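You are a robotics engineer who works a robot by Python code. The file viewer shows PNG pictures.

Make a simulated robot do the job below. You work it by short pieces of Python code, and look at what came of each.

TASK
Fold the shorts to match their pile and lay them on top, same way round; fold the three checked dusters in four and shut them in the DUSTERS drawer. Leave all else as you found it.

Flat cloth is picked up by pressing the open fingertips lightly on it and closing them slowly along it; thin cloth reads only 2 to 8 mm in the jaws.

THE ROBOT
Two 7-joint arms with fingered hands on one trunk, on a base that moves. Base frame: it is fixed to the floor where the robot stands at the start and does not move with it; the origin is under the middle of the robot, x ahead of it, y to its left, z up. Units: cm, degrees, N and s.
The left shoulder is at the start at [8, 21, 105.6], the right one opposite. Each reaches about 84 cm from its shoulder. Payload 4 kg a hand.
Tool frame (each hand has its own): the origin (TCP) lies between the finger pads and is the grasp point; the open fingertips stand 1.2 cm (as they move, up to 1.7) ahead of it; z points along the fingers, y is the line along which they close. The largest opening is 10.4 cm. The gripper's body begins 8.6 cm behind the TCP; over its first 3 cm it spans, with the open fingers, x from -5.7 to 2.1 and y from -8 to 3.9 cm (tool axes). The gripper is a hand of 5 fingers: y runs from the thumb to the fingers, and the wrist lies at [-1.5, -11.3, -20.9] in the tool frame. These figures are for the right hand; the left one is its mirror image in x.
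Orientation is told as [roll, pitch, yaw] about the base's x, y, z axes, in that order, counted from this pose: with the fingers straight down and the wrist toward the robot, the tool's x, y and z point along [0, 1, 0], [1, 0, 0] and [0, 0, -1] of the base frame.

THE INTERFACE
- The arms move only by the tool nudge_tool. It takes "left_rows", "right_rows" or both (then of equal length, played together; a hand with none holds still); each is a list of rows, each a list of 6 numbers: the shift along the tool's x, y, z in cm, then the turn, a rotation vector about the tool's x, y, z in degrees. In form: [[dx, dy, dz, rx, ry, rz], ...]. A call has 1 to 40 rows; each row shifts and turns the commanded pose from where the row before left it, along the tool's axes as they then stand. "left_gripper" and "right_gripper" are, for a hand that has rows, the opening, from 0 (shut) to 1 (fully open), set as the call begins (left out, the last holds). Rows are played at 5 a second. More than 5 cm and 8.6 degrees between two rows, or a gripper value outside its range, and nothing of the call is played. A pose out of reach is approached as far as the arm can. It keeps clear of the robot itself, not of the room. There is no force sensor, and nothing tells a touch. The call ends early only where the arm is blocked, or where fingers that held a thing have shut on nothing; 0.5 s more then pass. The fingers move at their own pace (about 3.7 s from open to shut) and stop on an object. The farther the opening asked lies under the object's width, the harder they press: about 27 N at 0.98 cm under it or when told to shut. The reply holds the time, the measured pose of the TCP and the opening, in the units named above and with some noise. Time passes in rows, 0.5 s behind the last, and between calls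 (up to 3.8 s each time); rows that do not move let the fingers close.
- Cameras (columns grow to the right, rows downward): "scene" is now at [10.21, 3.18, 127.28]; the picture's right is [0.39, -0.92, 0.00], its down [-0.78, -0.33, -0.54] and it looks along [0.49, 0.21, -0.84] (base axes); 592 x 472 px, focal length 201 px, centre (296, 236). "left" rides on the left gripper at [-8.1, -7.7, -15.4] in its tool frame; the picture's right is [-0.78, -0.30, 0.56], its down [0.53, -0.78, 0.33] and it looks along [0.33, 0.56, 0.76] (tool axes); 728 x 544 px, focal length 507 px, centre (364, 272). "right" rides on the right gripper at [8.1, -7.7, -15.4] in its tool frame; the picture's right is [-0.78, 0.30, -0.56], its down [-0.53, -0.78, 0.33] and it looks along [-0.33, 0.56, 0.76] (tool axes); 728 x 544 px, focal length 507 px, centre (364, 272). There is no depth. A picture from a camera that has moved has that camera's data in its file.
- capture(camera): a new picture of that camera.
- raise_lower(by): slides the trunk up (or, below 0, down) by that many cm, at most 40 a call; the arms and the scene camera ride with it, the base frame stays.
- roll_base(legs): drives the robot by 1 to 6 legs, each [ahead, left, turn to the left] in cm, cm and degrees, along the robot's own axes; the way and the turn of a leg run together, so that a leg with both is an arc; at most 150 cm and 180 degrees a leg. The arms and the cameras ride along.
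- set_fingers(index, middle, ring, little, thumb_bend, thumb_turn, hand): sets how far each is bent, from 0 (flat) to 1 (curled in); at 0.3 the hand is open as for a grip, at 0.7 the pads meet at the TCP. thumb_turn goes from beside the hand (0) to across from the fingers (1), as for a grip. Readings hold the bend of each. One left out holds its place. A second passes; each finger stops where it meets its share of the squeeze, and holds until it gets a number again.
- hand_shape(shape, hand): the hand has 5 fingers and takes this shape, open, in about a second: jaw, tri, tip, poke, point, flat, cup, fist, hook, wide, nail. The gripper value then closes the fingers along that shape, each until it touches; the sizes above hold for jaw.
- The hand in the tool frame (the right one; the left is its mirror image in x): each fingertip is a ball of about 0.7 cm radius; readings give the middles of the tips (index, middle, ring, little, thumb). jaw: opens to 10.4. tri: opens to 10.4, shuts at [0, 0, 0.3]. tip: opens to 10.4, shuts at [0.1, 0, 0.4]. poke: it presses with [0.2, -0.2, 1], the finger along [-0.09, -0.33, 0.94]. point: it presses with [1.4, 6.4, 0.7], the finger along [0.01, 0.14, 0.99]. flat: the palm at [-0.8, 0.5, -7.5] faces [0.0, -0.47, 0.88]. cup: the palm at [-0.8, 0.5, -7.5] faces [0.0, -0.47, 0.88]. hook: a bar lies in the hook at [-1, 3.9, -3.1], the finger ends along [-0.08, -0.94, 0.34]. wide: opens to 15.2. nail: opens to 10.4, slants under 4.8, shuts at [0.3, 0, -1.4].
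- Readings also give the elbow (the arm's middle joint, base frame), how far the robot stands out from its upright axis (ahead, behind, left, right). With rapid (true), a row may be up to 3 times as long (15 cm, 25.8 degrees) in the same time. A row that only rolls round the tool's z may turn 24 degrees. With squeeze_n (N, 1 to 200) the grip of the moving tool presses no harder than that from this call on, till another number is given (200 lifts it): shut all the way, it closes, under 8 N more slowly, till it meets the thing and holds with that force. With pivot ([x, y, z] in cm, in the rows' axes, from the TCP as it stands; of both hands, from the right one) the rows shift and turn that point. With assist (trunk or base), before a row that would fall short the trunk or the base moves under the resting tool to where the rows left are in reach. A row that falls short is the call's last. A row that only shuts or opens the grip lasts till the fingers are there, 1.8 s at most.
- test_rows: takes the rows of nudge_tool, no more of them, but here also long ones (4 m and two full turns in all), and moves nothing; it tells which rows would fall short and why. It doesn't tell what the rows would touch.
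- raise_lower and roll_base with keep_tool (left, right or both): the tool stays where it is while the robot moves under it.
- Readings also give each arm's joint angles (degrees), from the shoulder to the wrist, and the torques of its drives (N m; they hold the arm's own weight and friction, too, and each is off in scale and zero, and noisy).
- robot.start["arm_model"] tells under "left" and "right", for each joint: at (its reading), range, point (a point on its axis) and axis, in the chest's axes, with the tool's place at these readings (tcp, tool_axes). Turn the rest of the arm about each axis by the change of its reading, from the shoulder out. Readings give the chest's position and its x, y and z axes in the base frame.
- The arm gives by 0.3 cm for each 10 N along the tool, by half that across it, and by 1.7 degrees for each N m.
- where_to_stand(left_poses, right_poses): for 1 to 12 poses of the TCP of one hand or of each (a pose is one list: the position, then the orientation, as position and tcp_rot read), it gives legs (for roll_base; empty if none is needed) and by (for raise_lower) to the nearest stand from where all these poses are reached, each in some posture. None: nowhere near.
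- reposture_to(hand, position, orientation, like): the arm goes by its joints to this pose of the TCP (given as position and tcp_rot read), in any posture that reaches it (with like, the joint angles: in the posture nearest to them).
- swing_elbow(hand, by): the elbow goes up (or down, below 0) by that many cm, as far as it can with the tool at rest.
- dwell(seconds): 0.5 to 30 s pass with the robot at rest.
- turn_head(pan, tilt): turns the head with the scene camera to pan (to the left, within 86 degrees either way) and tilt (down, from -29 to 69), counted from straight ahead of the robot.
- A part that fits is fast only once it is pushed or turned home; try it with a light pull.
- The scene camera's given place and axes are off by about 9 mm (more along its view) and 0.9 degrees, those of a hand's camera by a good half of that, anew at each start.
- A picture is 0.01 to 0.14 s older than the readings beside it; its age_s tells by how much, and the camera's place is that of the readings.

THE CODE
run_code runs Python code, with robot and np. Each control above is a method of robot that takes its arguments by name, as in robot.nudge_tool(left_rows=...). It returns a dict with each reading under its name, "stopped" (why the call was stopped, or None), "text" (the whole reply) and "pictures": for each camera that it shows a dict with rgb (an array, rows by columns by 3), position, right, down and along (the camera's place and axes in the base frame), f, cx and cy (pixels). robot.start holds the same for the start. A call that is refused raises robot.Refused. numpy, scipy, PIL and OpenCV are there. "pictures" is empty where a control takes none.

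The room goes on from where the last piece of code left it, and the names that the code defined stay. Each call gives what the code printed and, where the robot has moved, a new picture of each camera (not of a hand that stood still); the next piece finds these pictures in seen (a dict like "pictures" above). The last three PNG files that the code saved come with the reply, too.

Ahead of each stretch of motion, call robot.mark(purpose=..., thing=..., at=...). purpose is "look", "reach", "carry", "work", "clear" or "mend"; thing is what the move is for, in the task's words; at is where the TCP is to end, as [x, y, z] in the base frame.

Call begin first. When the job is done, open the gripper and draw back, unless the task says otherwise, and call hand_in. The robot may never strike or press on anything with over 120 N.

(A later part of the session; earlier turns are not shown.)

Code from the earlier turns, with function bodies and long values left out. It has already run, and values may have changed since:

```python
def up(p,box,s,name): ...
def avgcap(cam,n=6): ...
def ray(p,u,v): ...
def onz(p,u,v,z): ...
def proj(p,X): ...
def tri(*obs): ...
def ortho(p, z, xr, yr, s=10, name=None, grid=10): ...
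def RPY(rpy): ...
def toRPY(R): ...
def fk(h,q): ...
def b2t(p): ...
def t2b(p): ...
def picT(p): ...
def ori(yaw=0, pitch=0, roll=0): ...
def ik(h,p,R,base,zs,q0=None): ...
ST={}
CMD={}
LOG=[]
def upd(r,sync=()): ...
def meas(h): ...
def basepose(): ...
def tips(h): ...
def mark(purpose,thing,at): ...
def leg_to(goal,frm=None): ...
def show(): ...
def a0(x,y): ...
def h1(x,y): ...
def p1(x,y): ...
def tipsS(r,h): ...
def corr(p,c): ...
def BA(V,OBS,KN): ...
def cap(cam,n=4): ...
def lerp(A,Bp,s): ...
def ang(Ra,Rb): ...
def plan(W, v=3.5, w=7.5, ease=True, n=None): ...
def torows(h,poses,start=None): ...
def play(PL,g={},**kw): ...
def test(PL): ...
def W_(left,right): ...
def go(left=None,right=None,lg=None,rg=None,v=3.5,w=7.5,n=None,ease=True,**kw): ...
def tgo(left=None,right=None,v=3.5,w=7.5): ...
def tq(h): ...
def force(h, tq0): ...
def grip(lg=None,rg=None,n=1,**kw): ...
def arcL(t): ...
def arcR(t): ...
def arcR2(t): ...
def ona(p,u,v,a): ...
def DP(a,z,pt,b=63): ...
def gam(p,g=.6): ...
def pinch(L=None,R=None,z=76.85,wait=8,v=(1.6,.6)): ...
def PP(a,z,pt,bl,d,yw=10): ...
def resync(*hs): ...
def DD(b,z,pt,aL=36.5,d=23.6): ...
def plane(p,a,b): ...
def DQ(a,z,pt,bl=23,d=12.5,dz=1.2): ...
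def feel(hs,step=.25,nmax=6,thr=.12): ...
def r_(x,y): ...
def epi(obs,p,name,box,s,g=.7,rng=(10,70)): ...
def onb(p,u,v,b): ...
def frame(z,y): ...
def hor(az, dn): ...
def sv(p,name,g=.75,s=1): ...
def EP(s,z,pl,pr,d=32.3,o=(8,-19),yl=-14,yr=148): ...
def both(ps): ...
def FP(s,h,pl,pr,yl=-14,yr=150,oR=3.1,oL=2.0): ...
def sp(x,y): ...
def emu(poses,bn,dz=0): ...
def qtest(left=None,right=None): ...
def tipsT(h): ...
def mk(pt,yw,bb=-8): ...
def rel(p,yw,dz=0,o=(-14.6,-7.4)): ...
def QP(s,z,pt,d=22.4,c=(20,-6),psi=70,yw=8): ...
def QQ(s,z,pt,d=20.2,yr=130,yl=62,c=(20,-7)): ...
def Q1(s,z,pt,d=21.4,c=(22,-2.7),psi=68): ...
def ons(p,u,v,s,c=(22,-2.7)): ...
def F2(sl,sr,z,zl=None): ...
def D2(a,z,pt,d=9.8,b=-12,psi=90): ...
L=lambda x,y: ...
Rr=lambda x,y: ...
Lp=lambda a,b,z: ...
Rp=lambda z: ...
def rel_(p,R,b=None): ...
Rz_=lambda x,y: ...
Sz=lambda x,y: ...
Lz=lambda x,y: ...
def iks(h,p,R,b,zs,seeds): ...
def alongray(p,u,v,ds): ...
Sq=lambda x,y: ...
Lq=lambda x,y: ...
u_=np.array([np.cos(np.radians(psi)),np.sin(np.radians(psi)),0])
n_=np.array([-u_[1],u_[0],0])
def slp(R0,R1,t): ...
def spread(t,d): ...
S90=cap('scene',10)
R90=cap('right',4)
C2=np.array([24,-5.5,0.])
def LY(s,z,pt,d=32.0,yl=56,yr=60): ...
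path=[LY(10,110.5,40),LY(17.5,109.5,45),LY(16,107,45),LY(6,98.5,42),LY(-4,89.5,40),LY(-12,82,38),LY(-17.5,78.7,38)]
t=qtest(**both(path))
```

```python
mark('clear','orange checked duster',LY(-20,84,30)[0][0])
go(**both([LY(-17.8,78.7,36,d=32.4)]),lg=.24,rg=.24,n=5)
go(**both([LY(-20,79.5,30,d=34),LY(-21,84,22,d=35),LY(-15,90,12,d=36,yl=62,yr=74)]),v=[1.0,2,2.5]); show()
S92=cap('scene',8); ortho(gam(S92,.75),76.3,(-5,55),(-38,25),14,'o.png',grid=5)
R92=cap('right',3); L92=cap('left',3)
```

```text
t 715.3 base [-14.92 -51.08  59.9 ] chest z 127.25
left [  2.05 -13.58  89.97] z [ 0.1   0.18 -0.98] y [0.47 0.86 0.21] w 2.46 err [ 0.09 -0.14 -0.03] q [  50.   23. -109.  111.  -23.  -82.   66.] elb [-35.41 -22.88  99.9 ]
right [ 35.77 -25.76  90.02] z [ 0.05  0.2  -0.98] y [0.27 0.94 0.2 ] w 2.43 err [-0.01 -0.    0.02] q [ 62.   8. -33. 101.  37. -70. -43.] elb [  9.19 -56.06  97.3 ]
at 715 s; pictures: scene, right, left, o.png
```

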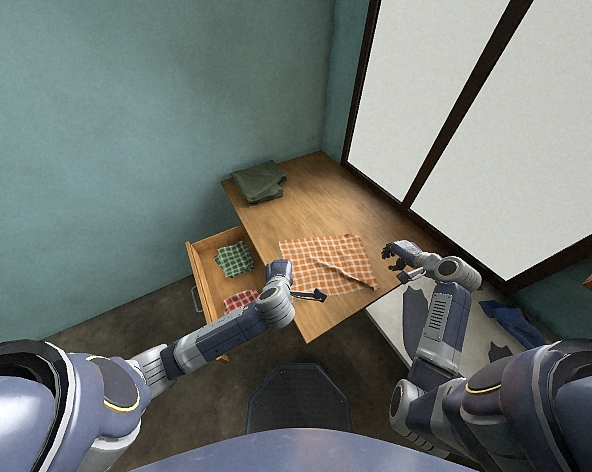

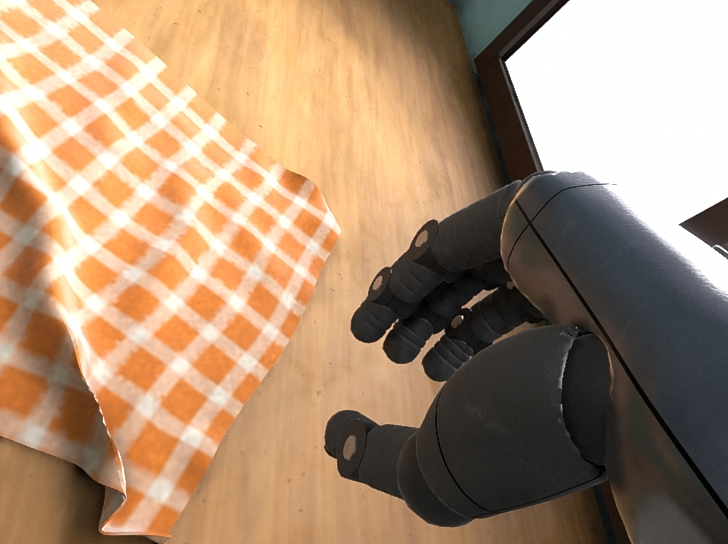

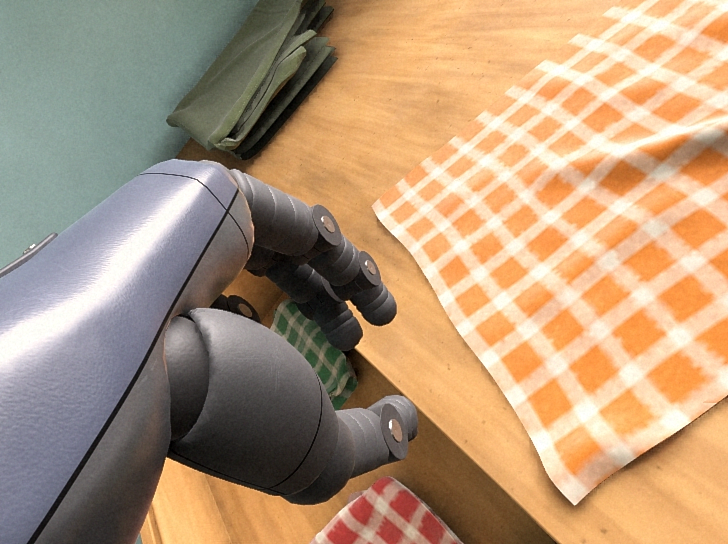

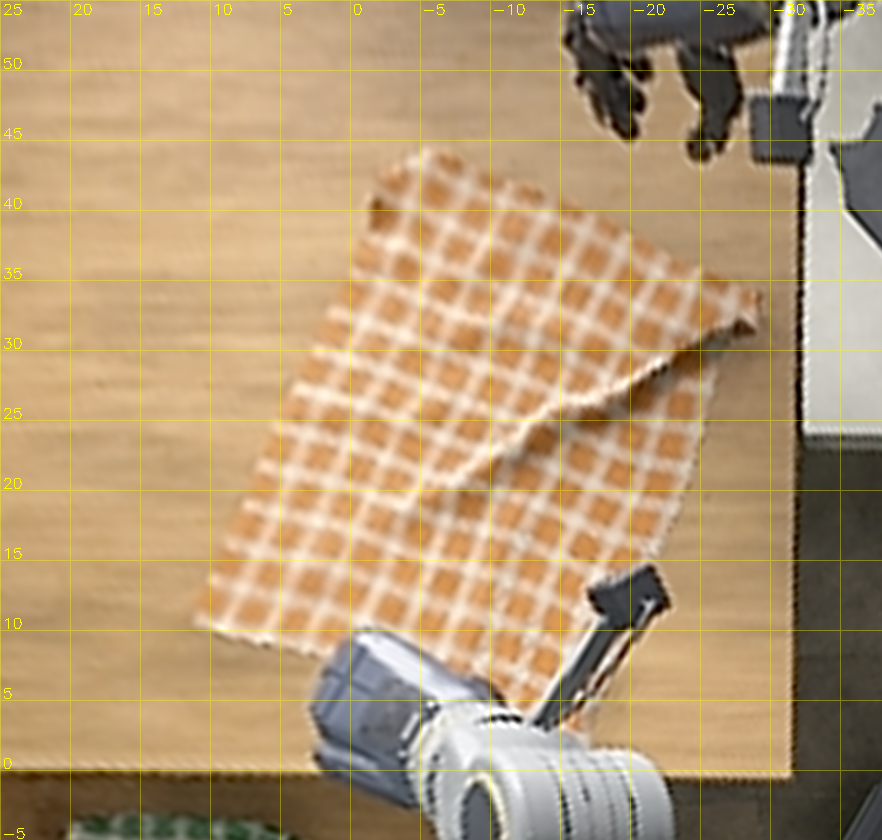

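```python
A=ortho(gam(R92,1.2),76.3,(15,50),(-33,8),26,'o.png',grid=5)
up(gam(R92,1.1),(0,380,240,544),5,'r.png'); up(gam(R92,1.3),(220,120,380,300),6,'r2.png')
```

```text
at 715 s; pictures: o.png, r.png, r2.png
```

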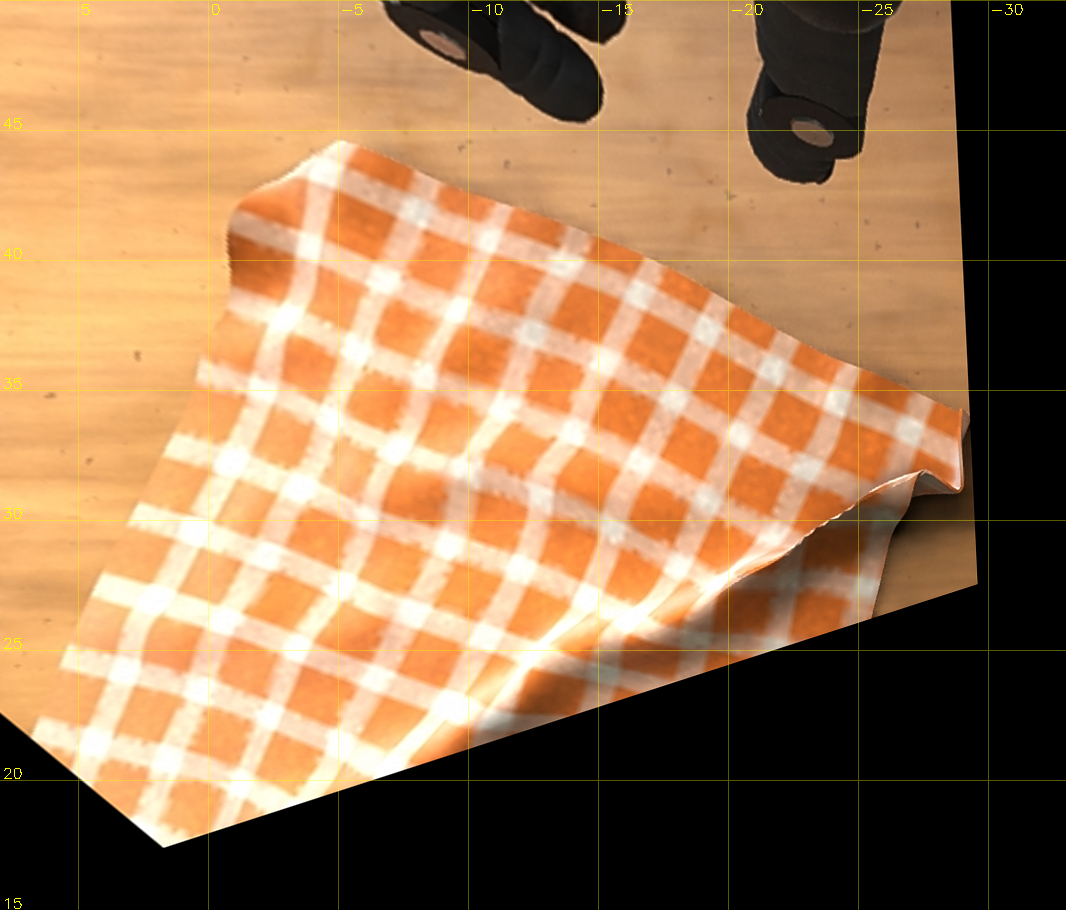

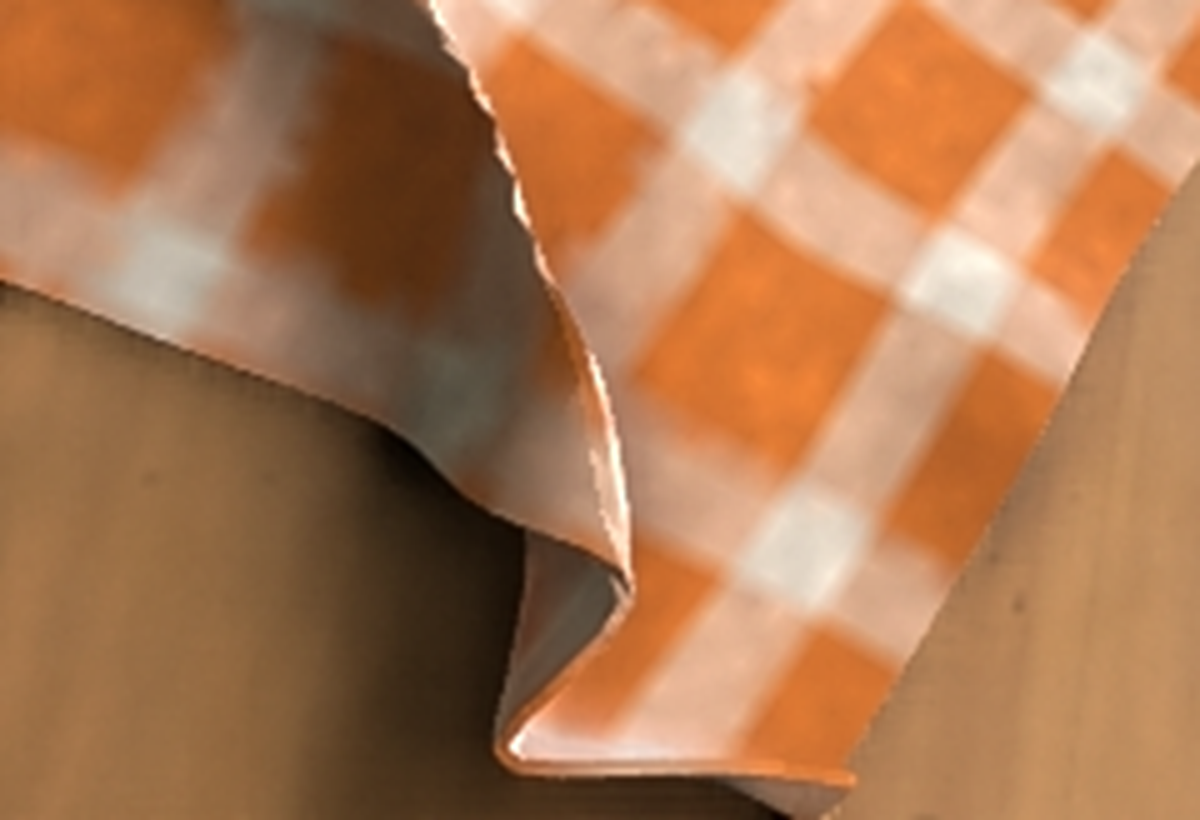

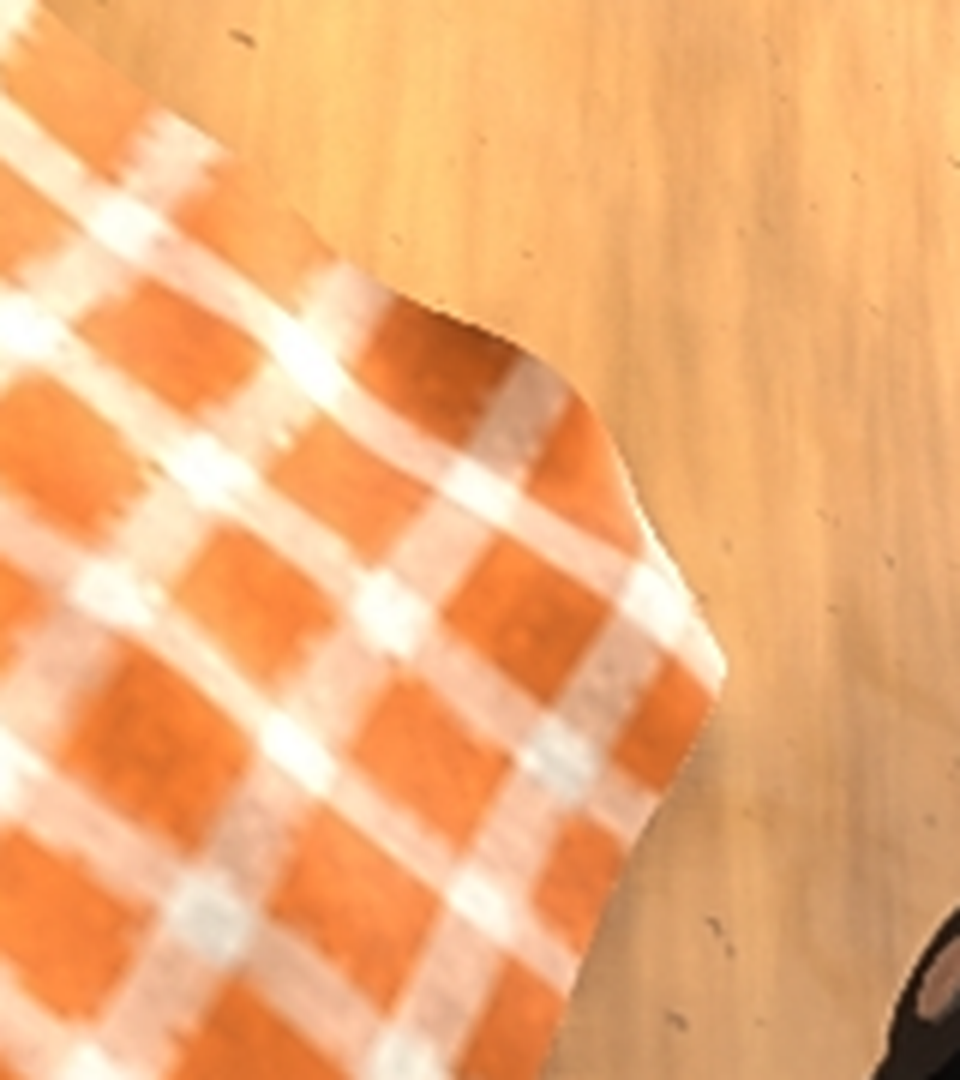

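```python
RLa=ori(62,1); RRa=ori(70,1)
mark('work','orange checked duster',(37,-22.5,77.2))
go(left=[((14,-17.5,83),ori(62,4)),((17,-18,79),RLa)],right=[((34.6,-23.5,83),ori(72,4)),((34.2,-23,79),RRa)],v=[3,2])
T0={h:tq(h) for h in('left','right')}
go(left=[((17,-18,77.2),RLa)],right=[((34.2,-23,77.2),RRa)],v=.9)
for h in T0: print(h,force(h,T0[h]),tips(h)[:,2]-.7)
go(right=[((36.9,-22.4,77.2),RRa)],v=.6)
for h in T0: print(h,force(h,T0[h]))
R93=cap('right',3); sv(R93,'r.png',1.0); L93=cap('left',3); sv(L93,'l.png',1.0)
```

```text
left [-1.86 -0.99  5.04] [76.22 76.22 82.2  82.82 76.26]
right [-1.36 -3.78  5.11] [76.36 76.36 76.74 77.89 76.34]
left [-0.84 -0.89  5.13]
right [-3.81 -2.44  6.77]
at 721 s; pictures: scene, right, left, r.png, l.png
```

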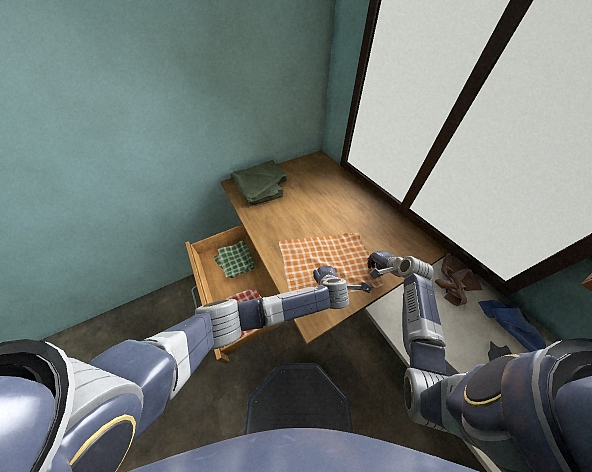

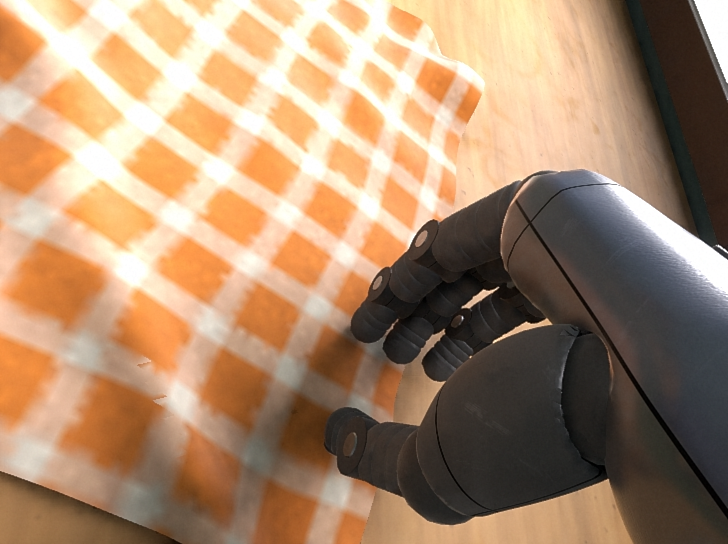

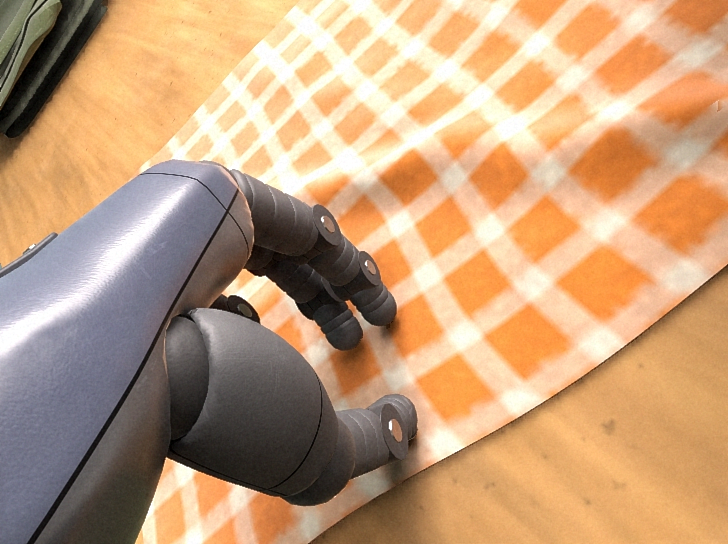

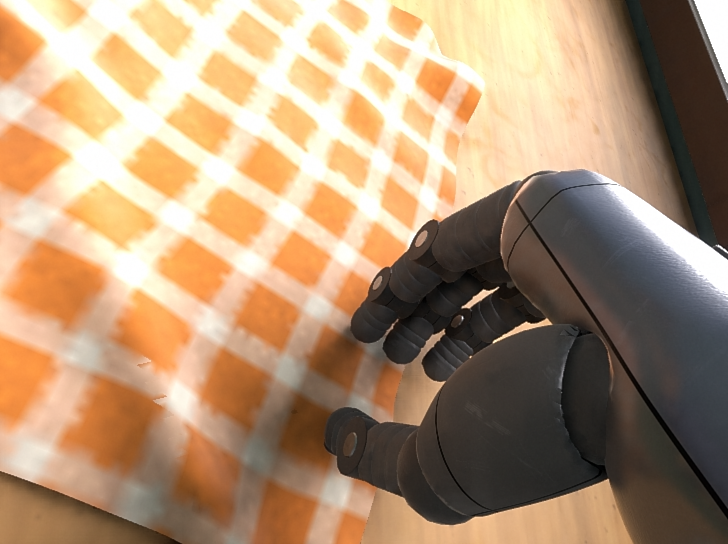

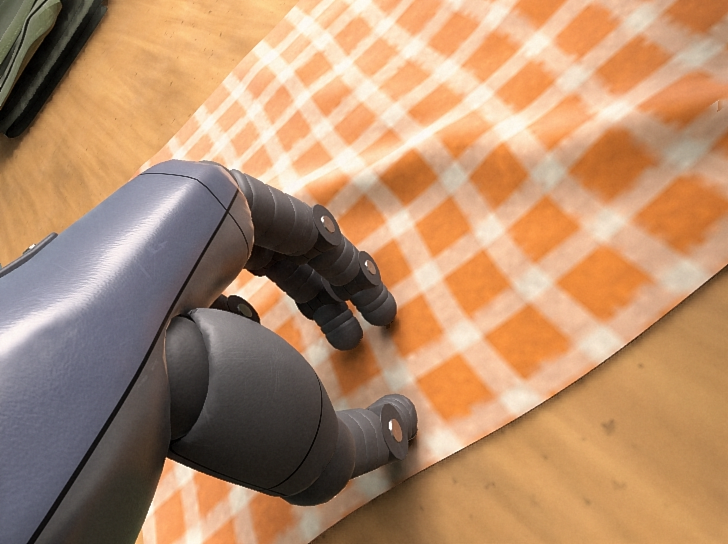

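```python
c3=(23.85,-8.9)
Q=lambda s,z,pt=1,d=27,yw=4:QP(s,z,pt,d=d,c=c3,psi=69.5,yw=yw)
mark('reach','orange checked duster',Q(0,77)[0][0])
go(left=[((17,-18,79.3),RLa)],right=[((36.9,-22.4,79.3),RRa)],n=2)
go(**both([Q(-3,86)]),lg=.66,rg=.66,v=2.5); show()
S94=cap('scene',8); R94=cap('right',3); L94=cap('left',3)
def rect(p,z,c,psi,sr,nr,s=20,name=None,grid=5):
    # picture: up = along psi (s), left = n
    u=np.array([np.cos(np.radians(psi)),np.sin(np.radians(psi)),0]); n=np.array([-u[1],u[0],0]); Rm=np.stack([u,n,[0,0,1]])
    q=dict(p); q['position']=Rm@(p['position']-np.array([c[0],c[1],0]))
    for k in('right','down','along'): q[k]=Rm@p[k]
    return ortho(q,z,sr,nr,s,name,grid)
rect(gam(S94,.8),76.25,c3,69.5,(-20,20),(-24,24),20,'o.png')
rect(gam(R94,1.2),76.25,c3,69.5,(-20,20),(-24,24),20,'r.png'); rect(gam(L94,1.2),76.25,c3,69.5,(-20,20),(-24,24),20,'l.png')
```

```text
t 723.5 base [-14.92 -51.08  59.9 ] chest z 127.28
left [10.16 -7.12 85.96] z [ 0.    0.01 -1.  ] y [0.42 0.91 0.01] w 6.89 err [ 0.01 -0.13 -0.04] q [ 11.  34. -67.  83.  -3. -78.  63.] elb [-25.89 -18.23 101.8 ]
right [ 35.45 -16.43  85.95] z [ 0.    0.01 -1.  ] y [0.29 0.96 0.01] w 7.07 err [ 0.    0.01 -0.05] q [ 44.  25. -42.  82.  27. -64. -18.] elb [ 18.25 -53.09  99.5 ]
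at 724 s; pictures: scene, right, left, o.png, r.png, l.png
```

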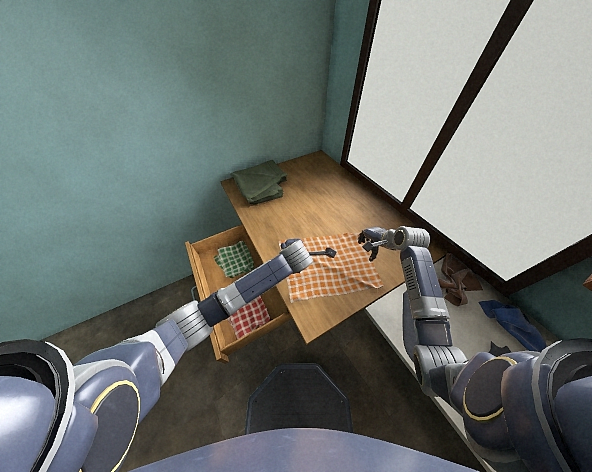

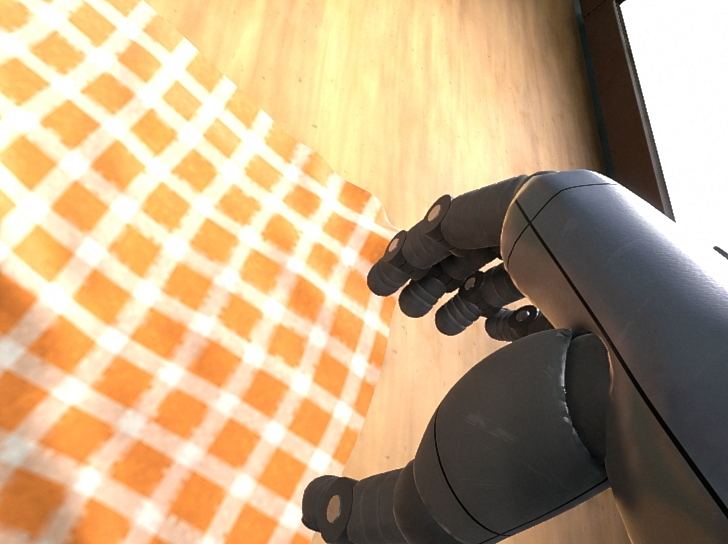

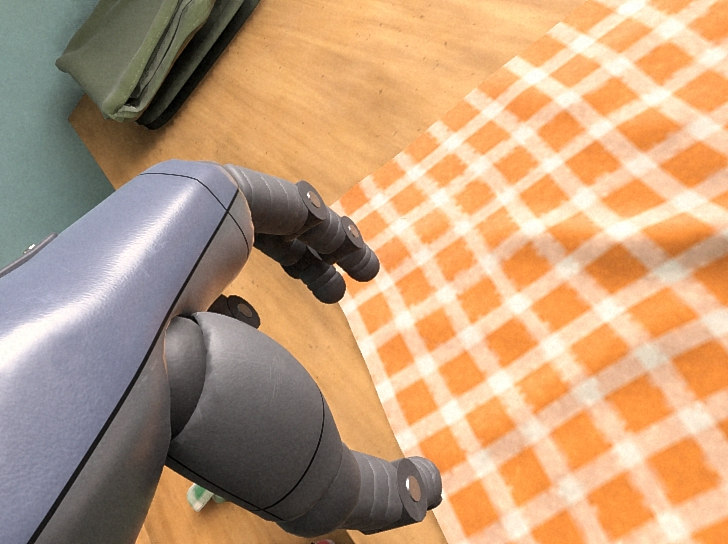

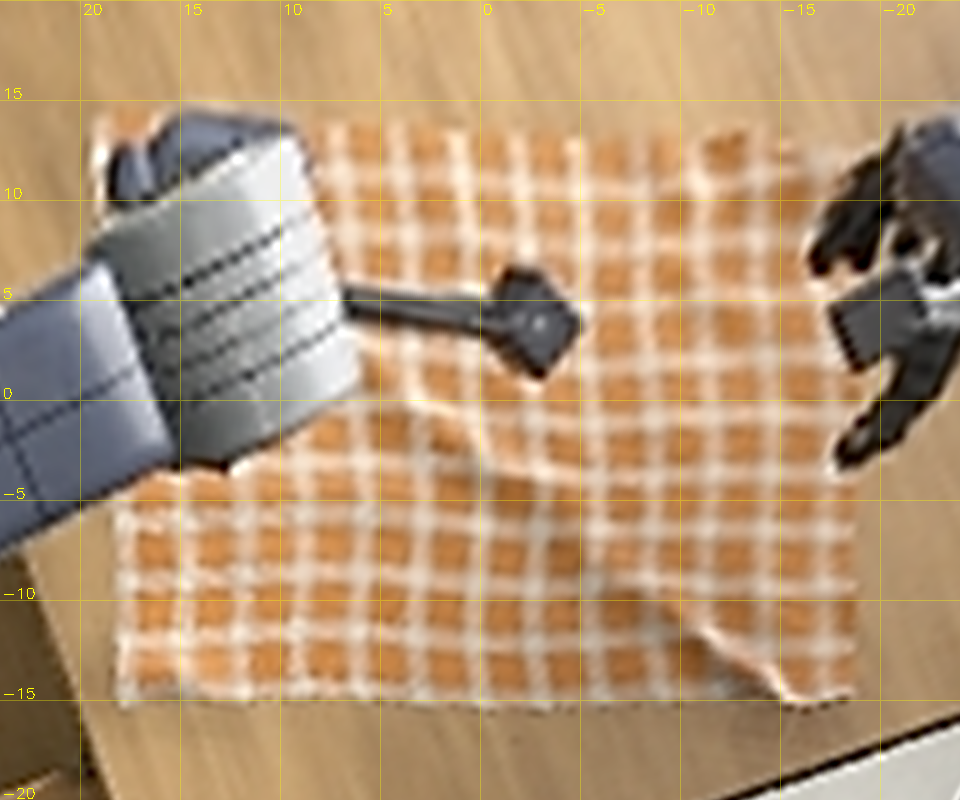

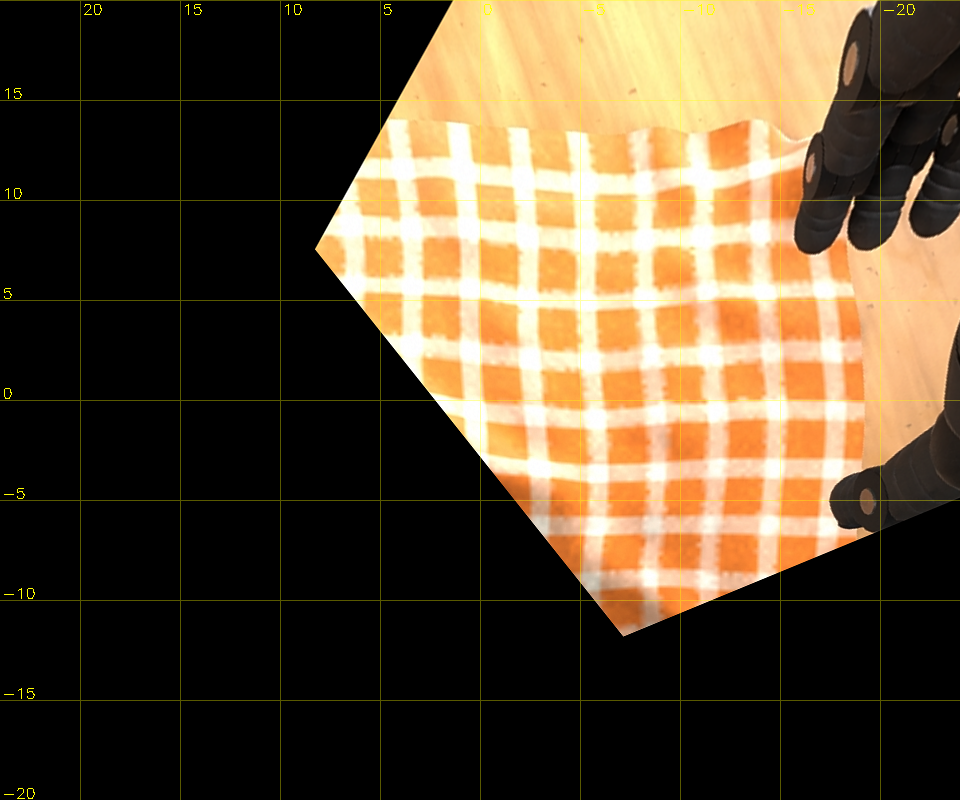

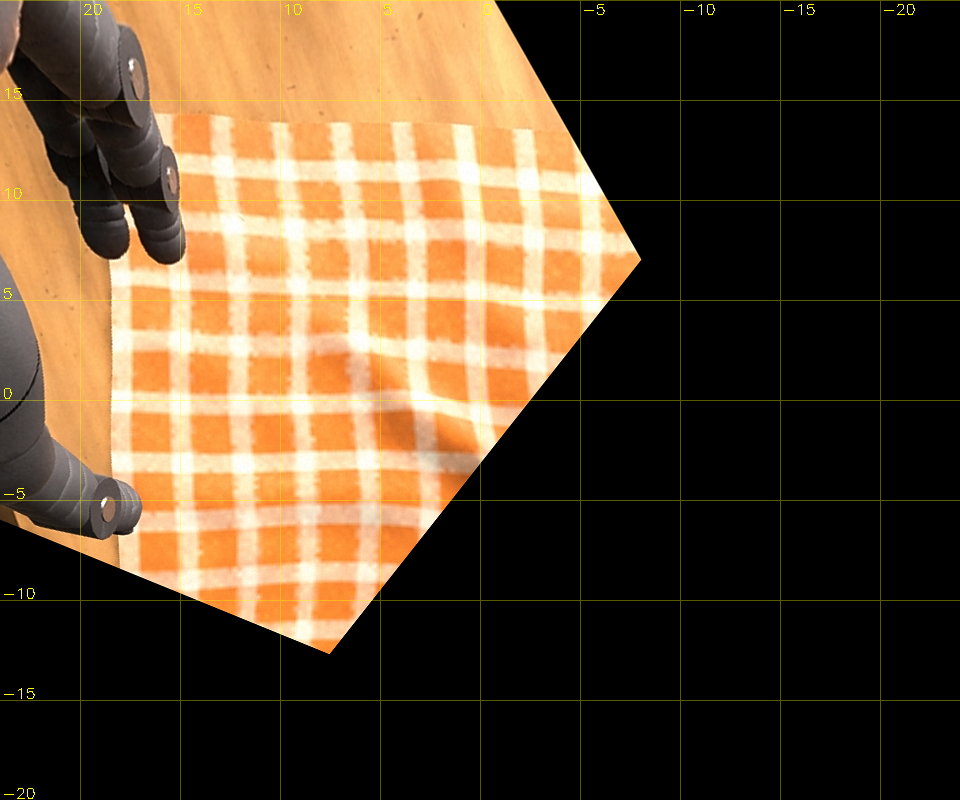

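```python
psi=69.5; u_=np.array([np.cos(np.radians(psi)),np.sin(np.radians(psi)),0]); n_=np.array([-u_[1],u_[0],0]); C3=np.array([*c3,0.])
def Q3(s,z,pt=1,nl=13.6,nr=-14.2,yw=1,ds=(-.5,-.9)):
    return (C3+(s+ds[0])*u_+nl*n_+[0,0,z],ori(psi-yw,pt)),(C3+(s+ds[1])*u_+nr*n_+[0,0,z],ori(psi+yw,pt))
e=meas('left')[0]-CMD['left'][0]; print(e)
go(**both([Q3(0,79)]),v=2.2)
T0={h:tq(h) for h in('left','right')}
go(**both([Q3(0,77.8),Q3(0,77.0)]),v=[1.2,.5])
for h in T0: print(h,force(h,T0[h]),tips(h)[:,2]-.7, (tips(h)-C3)@u_)
R95=cap('right',2); L95=cap('left',2)
```

```text
[ 0.01 -0.13 -0.04]
left [-3.57 -2.82  9.81] [76.15 76.24 82.14 82.76 76.25] [ 3.54  3.52 -1.31 -1.38 -4.92]
right [-2.91 -6.28 10.17] [76.24 76.29 76.55 77.79 76.18] [ 2.9   3.02  2.86  2.93 -5.02]
at 727 s; pictures: scene, right, left
```

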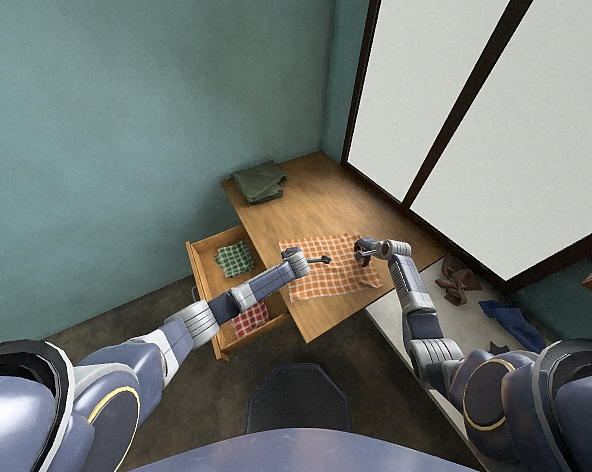

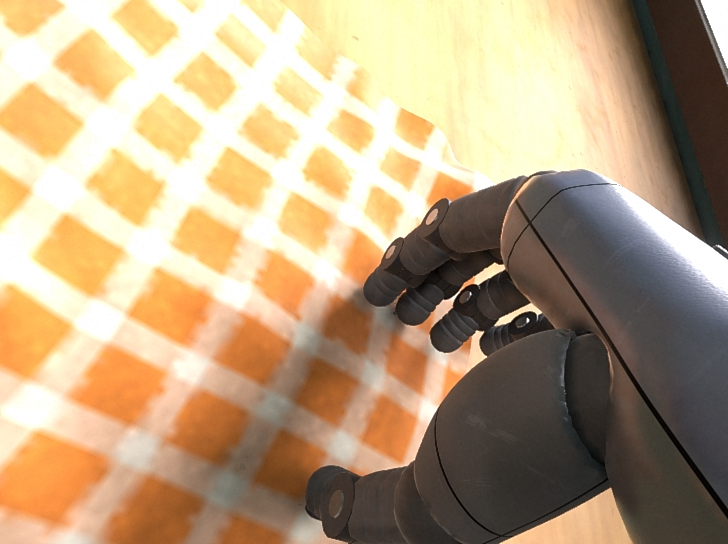

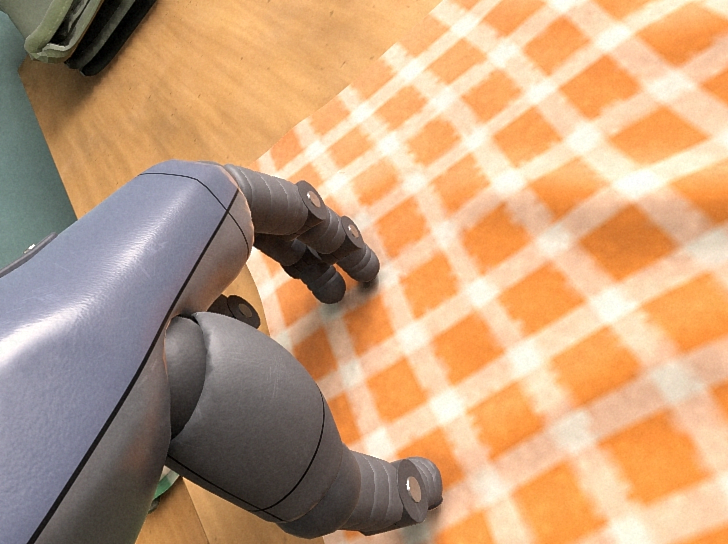

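```python
mark('work','orange checked duster',Q3(0,77)[0][0])
grip(lg=.36,rg=.36,n=6)
for h in T0: print(h,force(h,T0[h]),tips(h)[:,2]-.7, (tips(h)-C3)@u_)
R96=cap('right',1); L96=cap('left',1); sv(R96,'r.png',1.1); sv(L96,'l.png',1.1)
grip(lg=0,rg=0,n=7)
for h in T0: print(h,force(h,T0[h]),tips(h)[:,2]-.7, (tips(h)-C3)@u_)
S97=cap('scene',6); rect(gam(S97,.8),76.25,c3,69.5,(-20,20),(-24,24),20,'o.png')
```

```text
STOPPED: stopped in row 1 (right hand): the held thing left the tool; the commanded pose is now the measured one
left [-0.92 -0.44  3.63] [76.27 76.24 82.61 83.16 76.36] [ 0.28  0.46 -1.22 -1.11 -1.32]
right [-0.4   0.17  2.26] [76.33 76.26 76.62 77.88 76.29] [ 1.9   1.91  1.97  2.14 -3.76]
left [-2.59 -1.3   8.61] [76.14 76.25 83.08 83.53 76.49] [-0.11  0.   -1.1  -1.09 -1.17]
right [-1.39 -2.06  1.45] [76.3  76.22 76.58 77.84 76.37] [ 1.85  1.87  1.93  2.09 -3.38]
at 735 s; pictures: scene, right, left, r.png, l.png, o.png
```

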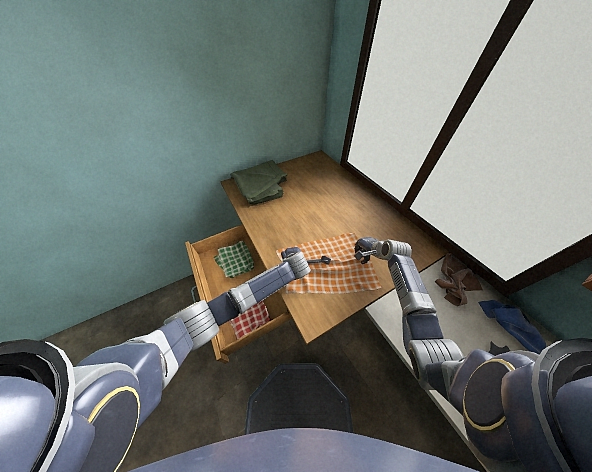

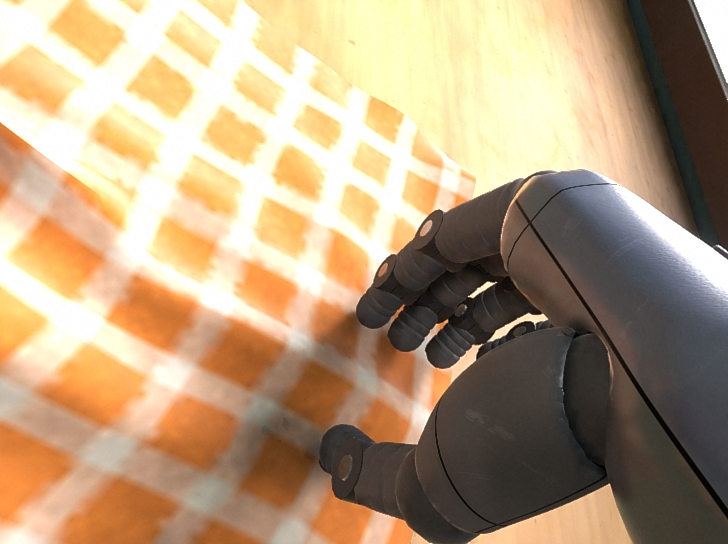

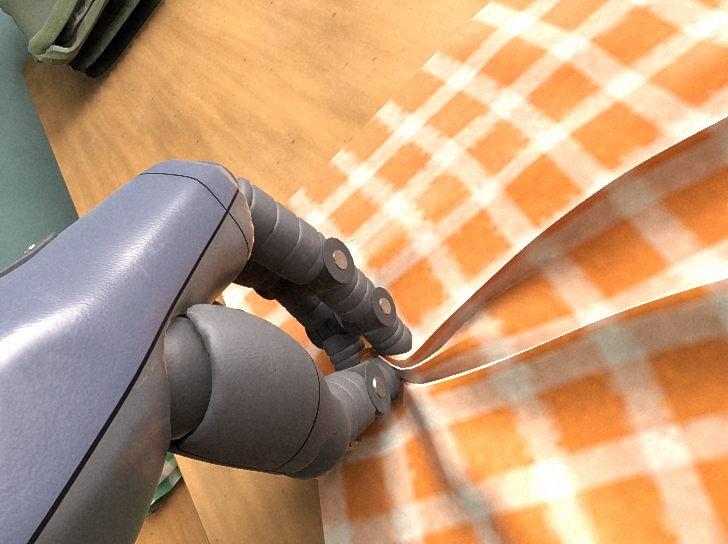

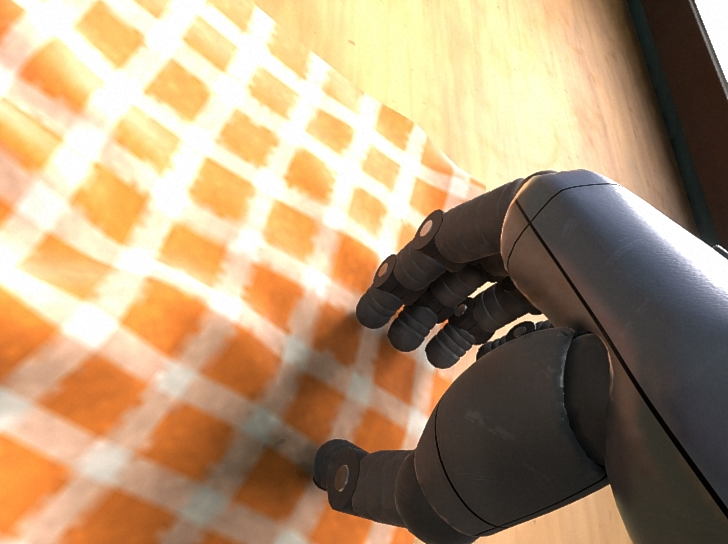

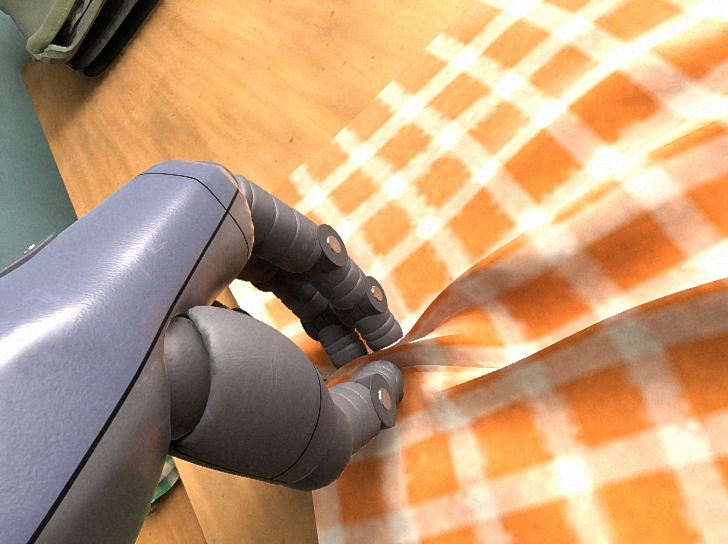

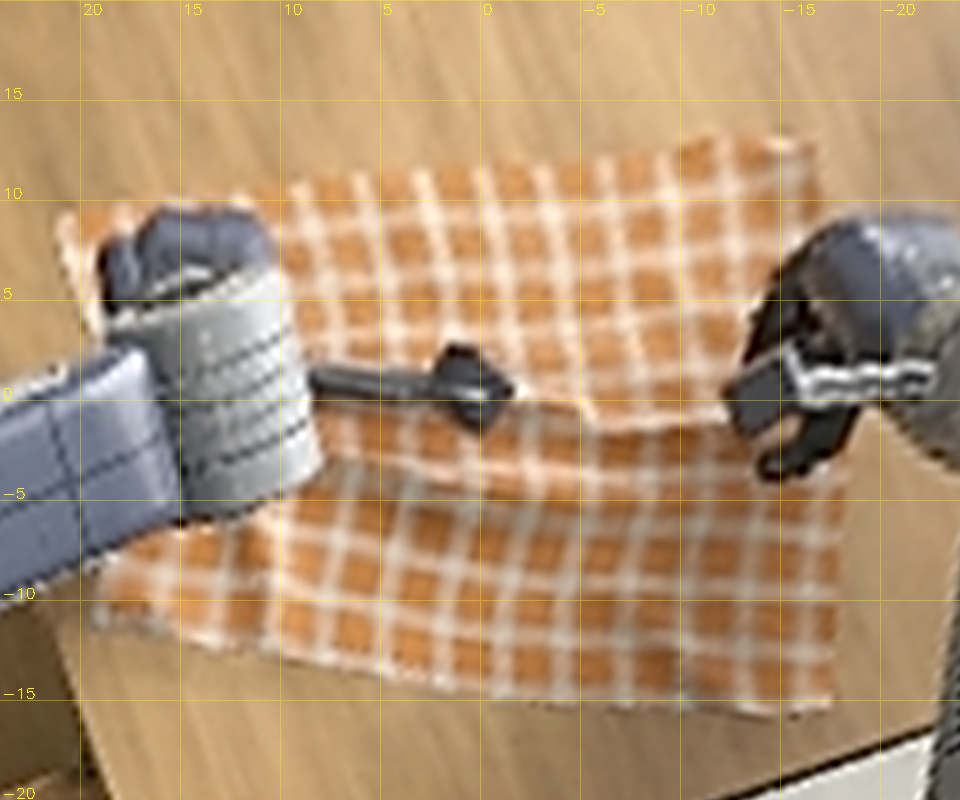

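```python
print(LOG[-2][:700]); print(LOG[-1][:400]); show()
R97=cap('right',3); L97=cap('left',3)
rect(gam(R97,1.2),76.25,c3,69.5,(-12,16),(-22,2),34,'r.png',grid=2); rect(gam(L97,1.2),76.25,c3,69.5,(-12,16),(-2,22),34,'l.png',grid=2)
print((tips('right')-C3)@n_)
```

```text
t: 728.3
left_position: [57.16, 17.41, 77.11]
left_tcp_rot: [0.3, -1.0, 59.6]
left_grip_width: 1.49
left_shape: tri
left_bend: [0.71, 0.7, 1.0, 1.0, 0.64, 1.0]
left_fingertips: [[-0.66, 0.8, 0.15], [0.9, 0.94, 0.19], [2.59, -0.67, -6.2], [3.74, -0.58, -6.74], [-0.02, -0.82, 0.04]]
left_joint angles: [5.3, 33.2, -66.5, 63.1, -6.0, -63.1, 71.4]
left_joint torques: [0.2, 8.91, 2.0, 4.79, -0.28, 0.09, -0.02]
left_elbow: [20.0, 8.6, 101.8]
right_position: [81.39, 3.77, 77.37]
right_tcp_rot: [0.1, -1.1, 62.2]
right_grip_width: 4.0
right_shape: jaw
right_bend: [0.56, 0.56, 0.56, 0.56, 0.53, 1.0]
right_fingertips: [[0.61, 2.59, 0.39], [-1.11, 2.57, 0.46], [-2.82, 2.6, 0.1], [-4.24, 2.76, -1.16], [0.
t: 734.9
left_position: [57.16, 17.41, 77.27]
left_tcp_rot: [0.2, -1.1, 59.7]
left_grip_width: 0.03
left_shape: tri
left_bend: [0.71, 0.71, 1.0, 1.0, 0.68, 1.0]
left_fingertips: [[-0.94, 0.41, 0.43], [0.97, 0.48, 0.33], [2.38, -0.52, -6.51], [3.7, -0.54, -6.96], [0.07, -0.67, 0.07]]
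left_joint angles: [5.4, 33.2, -66.4, 63.3, -5.9, -63.2, 71.3]
left_joint torques: [0.03, 7.47, 1.58, 3.56, -0.02, 0
t 734.9 base [-14.92 -51.08  59.9 ] chest z 127.31
left [10.96 -4.62 77.27] z [ 0.    0.02 -1.  ] y [0.37 0.93 0.02] w 0.03 err [0.   0.   0.16] q [  5.  33. -66.  63.  -6. -63.  71.] elb [-24.5  -18.73 101.8 ]
right [ 36.93 -14.57  77.33] z [ 0.01  0.02 -1.  ] y [0.33 0.94 0.02] w 3.83 err [-0.01 -0.04 -0.04] q [ 38.  26. -40.  63.  28. -46. -19.] elb [ 18.37 -51.85  99.7 ]
[-13.57 -15.29 -17.   -18.42 -14.32]
at 735 s; pictures: r.png, l.png
```

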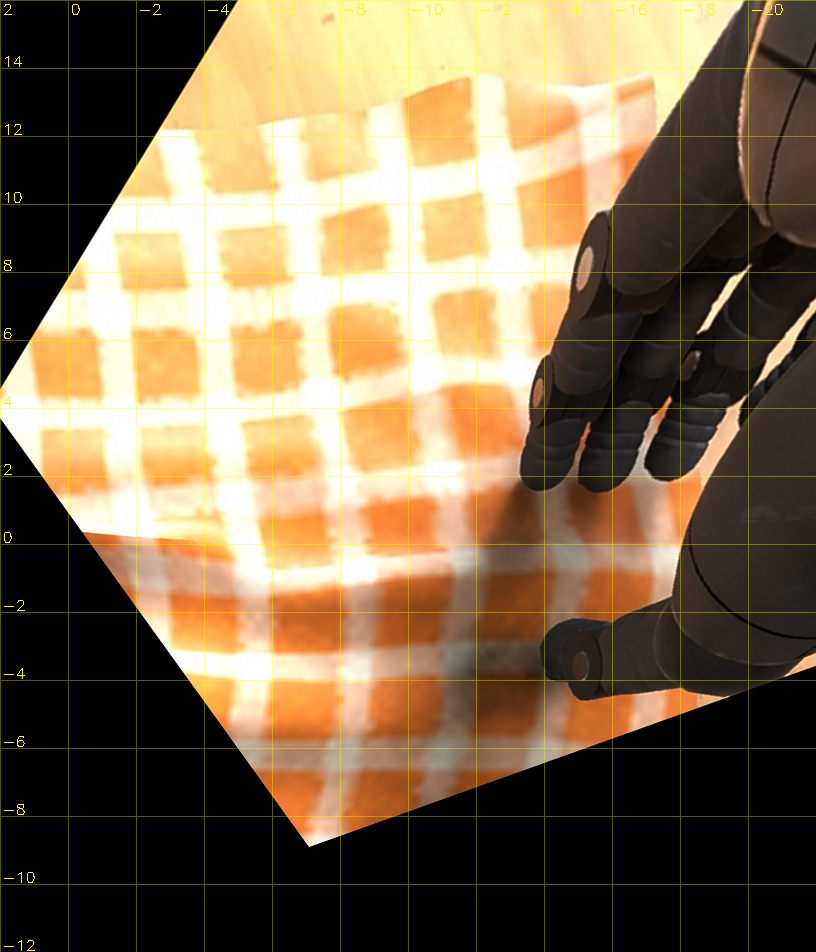

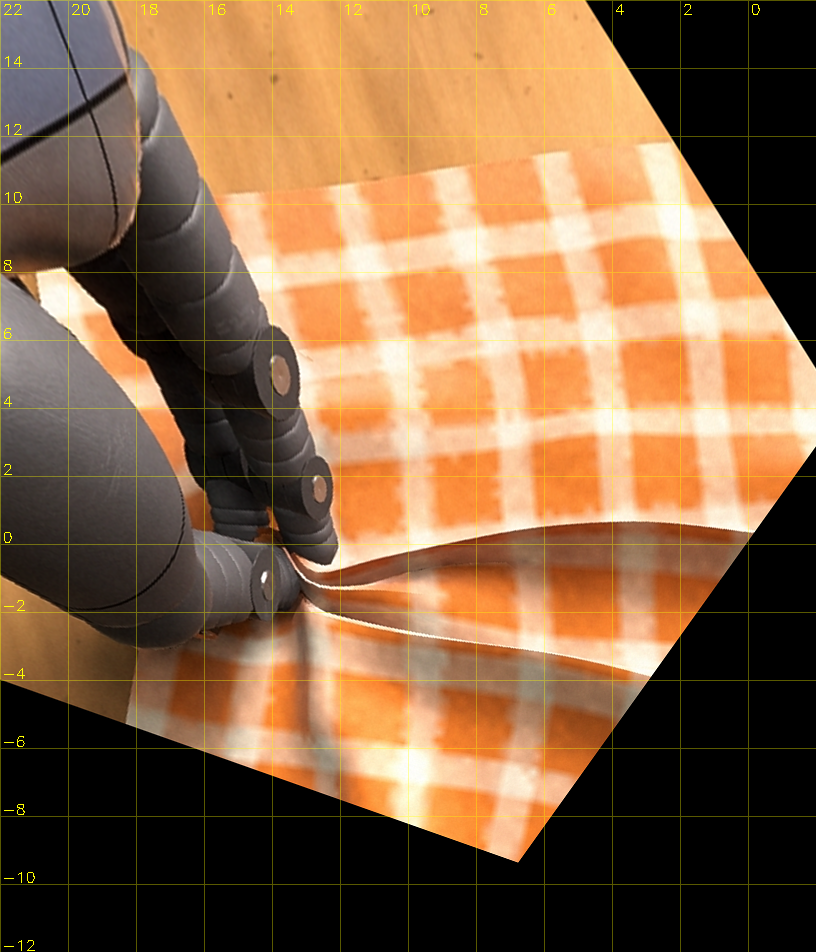

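```python
pR=Q3(0,77.0)[1]; pR=(np.array([*CMD['right'][0][:2],77.0]),pR[1])
go(right=[pR],n=2)
print(force('right',T0['right']),tips('right')[:,2]-.7)
grip(rg=.2,n=4); print(ST['right_grip_width'],force('right',T0['right']),(tips('right')-C3)@u_)
R98=cap('right',2); sv(R98,'r.png',1.1)
```

```text
[-3.15 -4.41 10.37] [76.29 76.29 76.58 77.84 76.18]
3.7 [-3.04 -2.56  9.12] [ 1.94  1.97  2.01  2.17 -3.37]
at 741 s; pictures: scene, r.png
```

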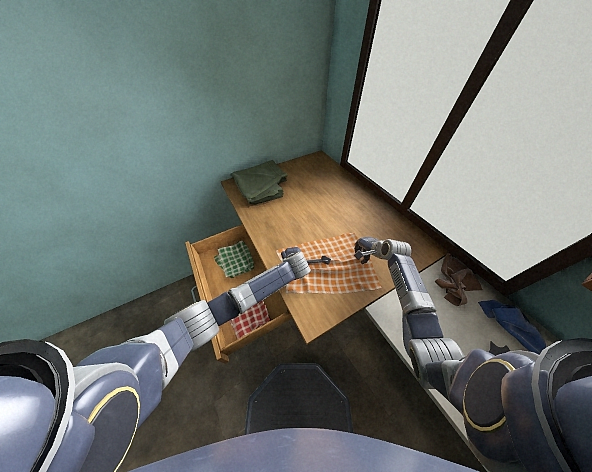

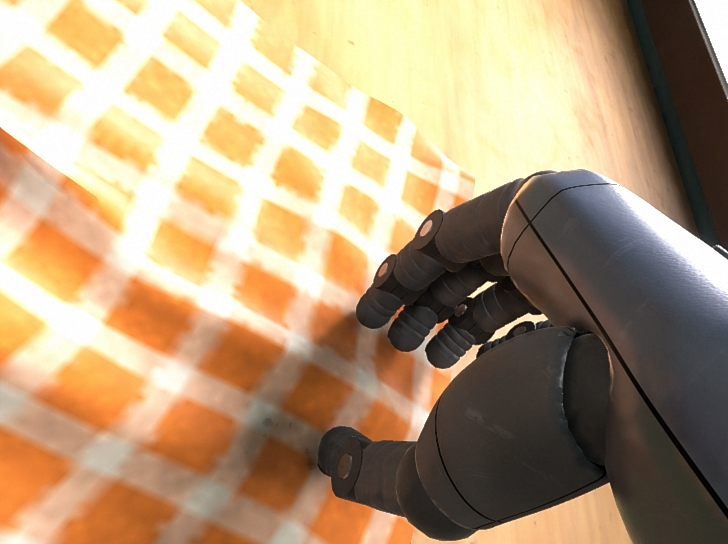

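```python
mark('mend','orange checked duster',pR[0])
pL=CMD['left']
go(left=[(pL[0]+[0,0,.6],pL[1]),(pL[0]+[0,0,3.2],pL[1])],right=[(pR[0]+[0,0,1.0],pR[1]),(pR[0]+[0,0,1.2]+.8*n_,pR[1])],rg=.6,n=6); show()
R99=cap('right',3); S99=cap('scene',6)
rect(gam(R99,1.2),76.25,c3,69.5,(-12,16),(-22,2),34,'r.png',grid=2); rect(gam(S99,.8),76.25,c3,69.5,(-20,20),(-24,24),20,'o.png')
```

```text
t 743.1 base [-14.92 -51.08  59.9 ] chest z 127.31
left [10.96 -4.66 80.2 ] z [-0.    0.02 -1.  ] y [0.37 0.93 0.02] w 0.0 err [-0.   -0.04 -0.11] q [  7.  34. -66.  69.  -5. -68.  68.] elb [-24.74 -18.46 101.9 ]
right [ 36.21 -14.33  78.13] z [ 0.01  0.02 -1.  ] y [0.33 0.94 0.02] w 6.1 err [ 0.01 -0.08 -0.07] q [ 38.  25. -40.  65.  27. -48. -17.] elb [ 18.07 -51.9   99.5 ]
at 743 s; pictures: scene, right, left, r.png, o.png
```

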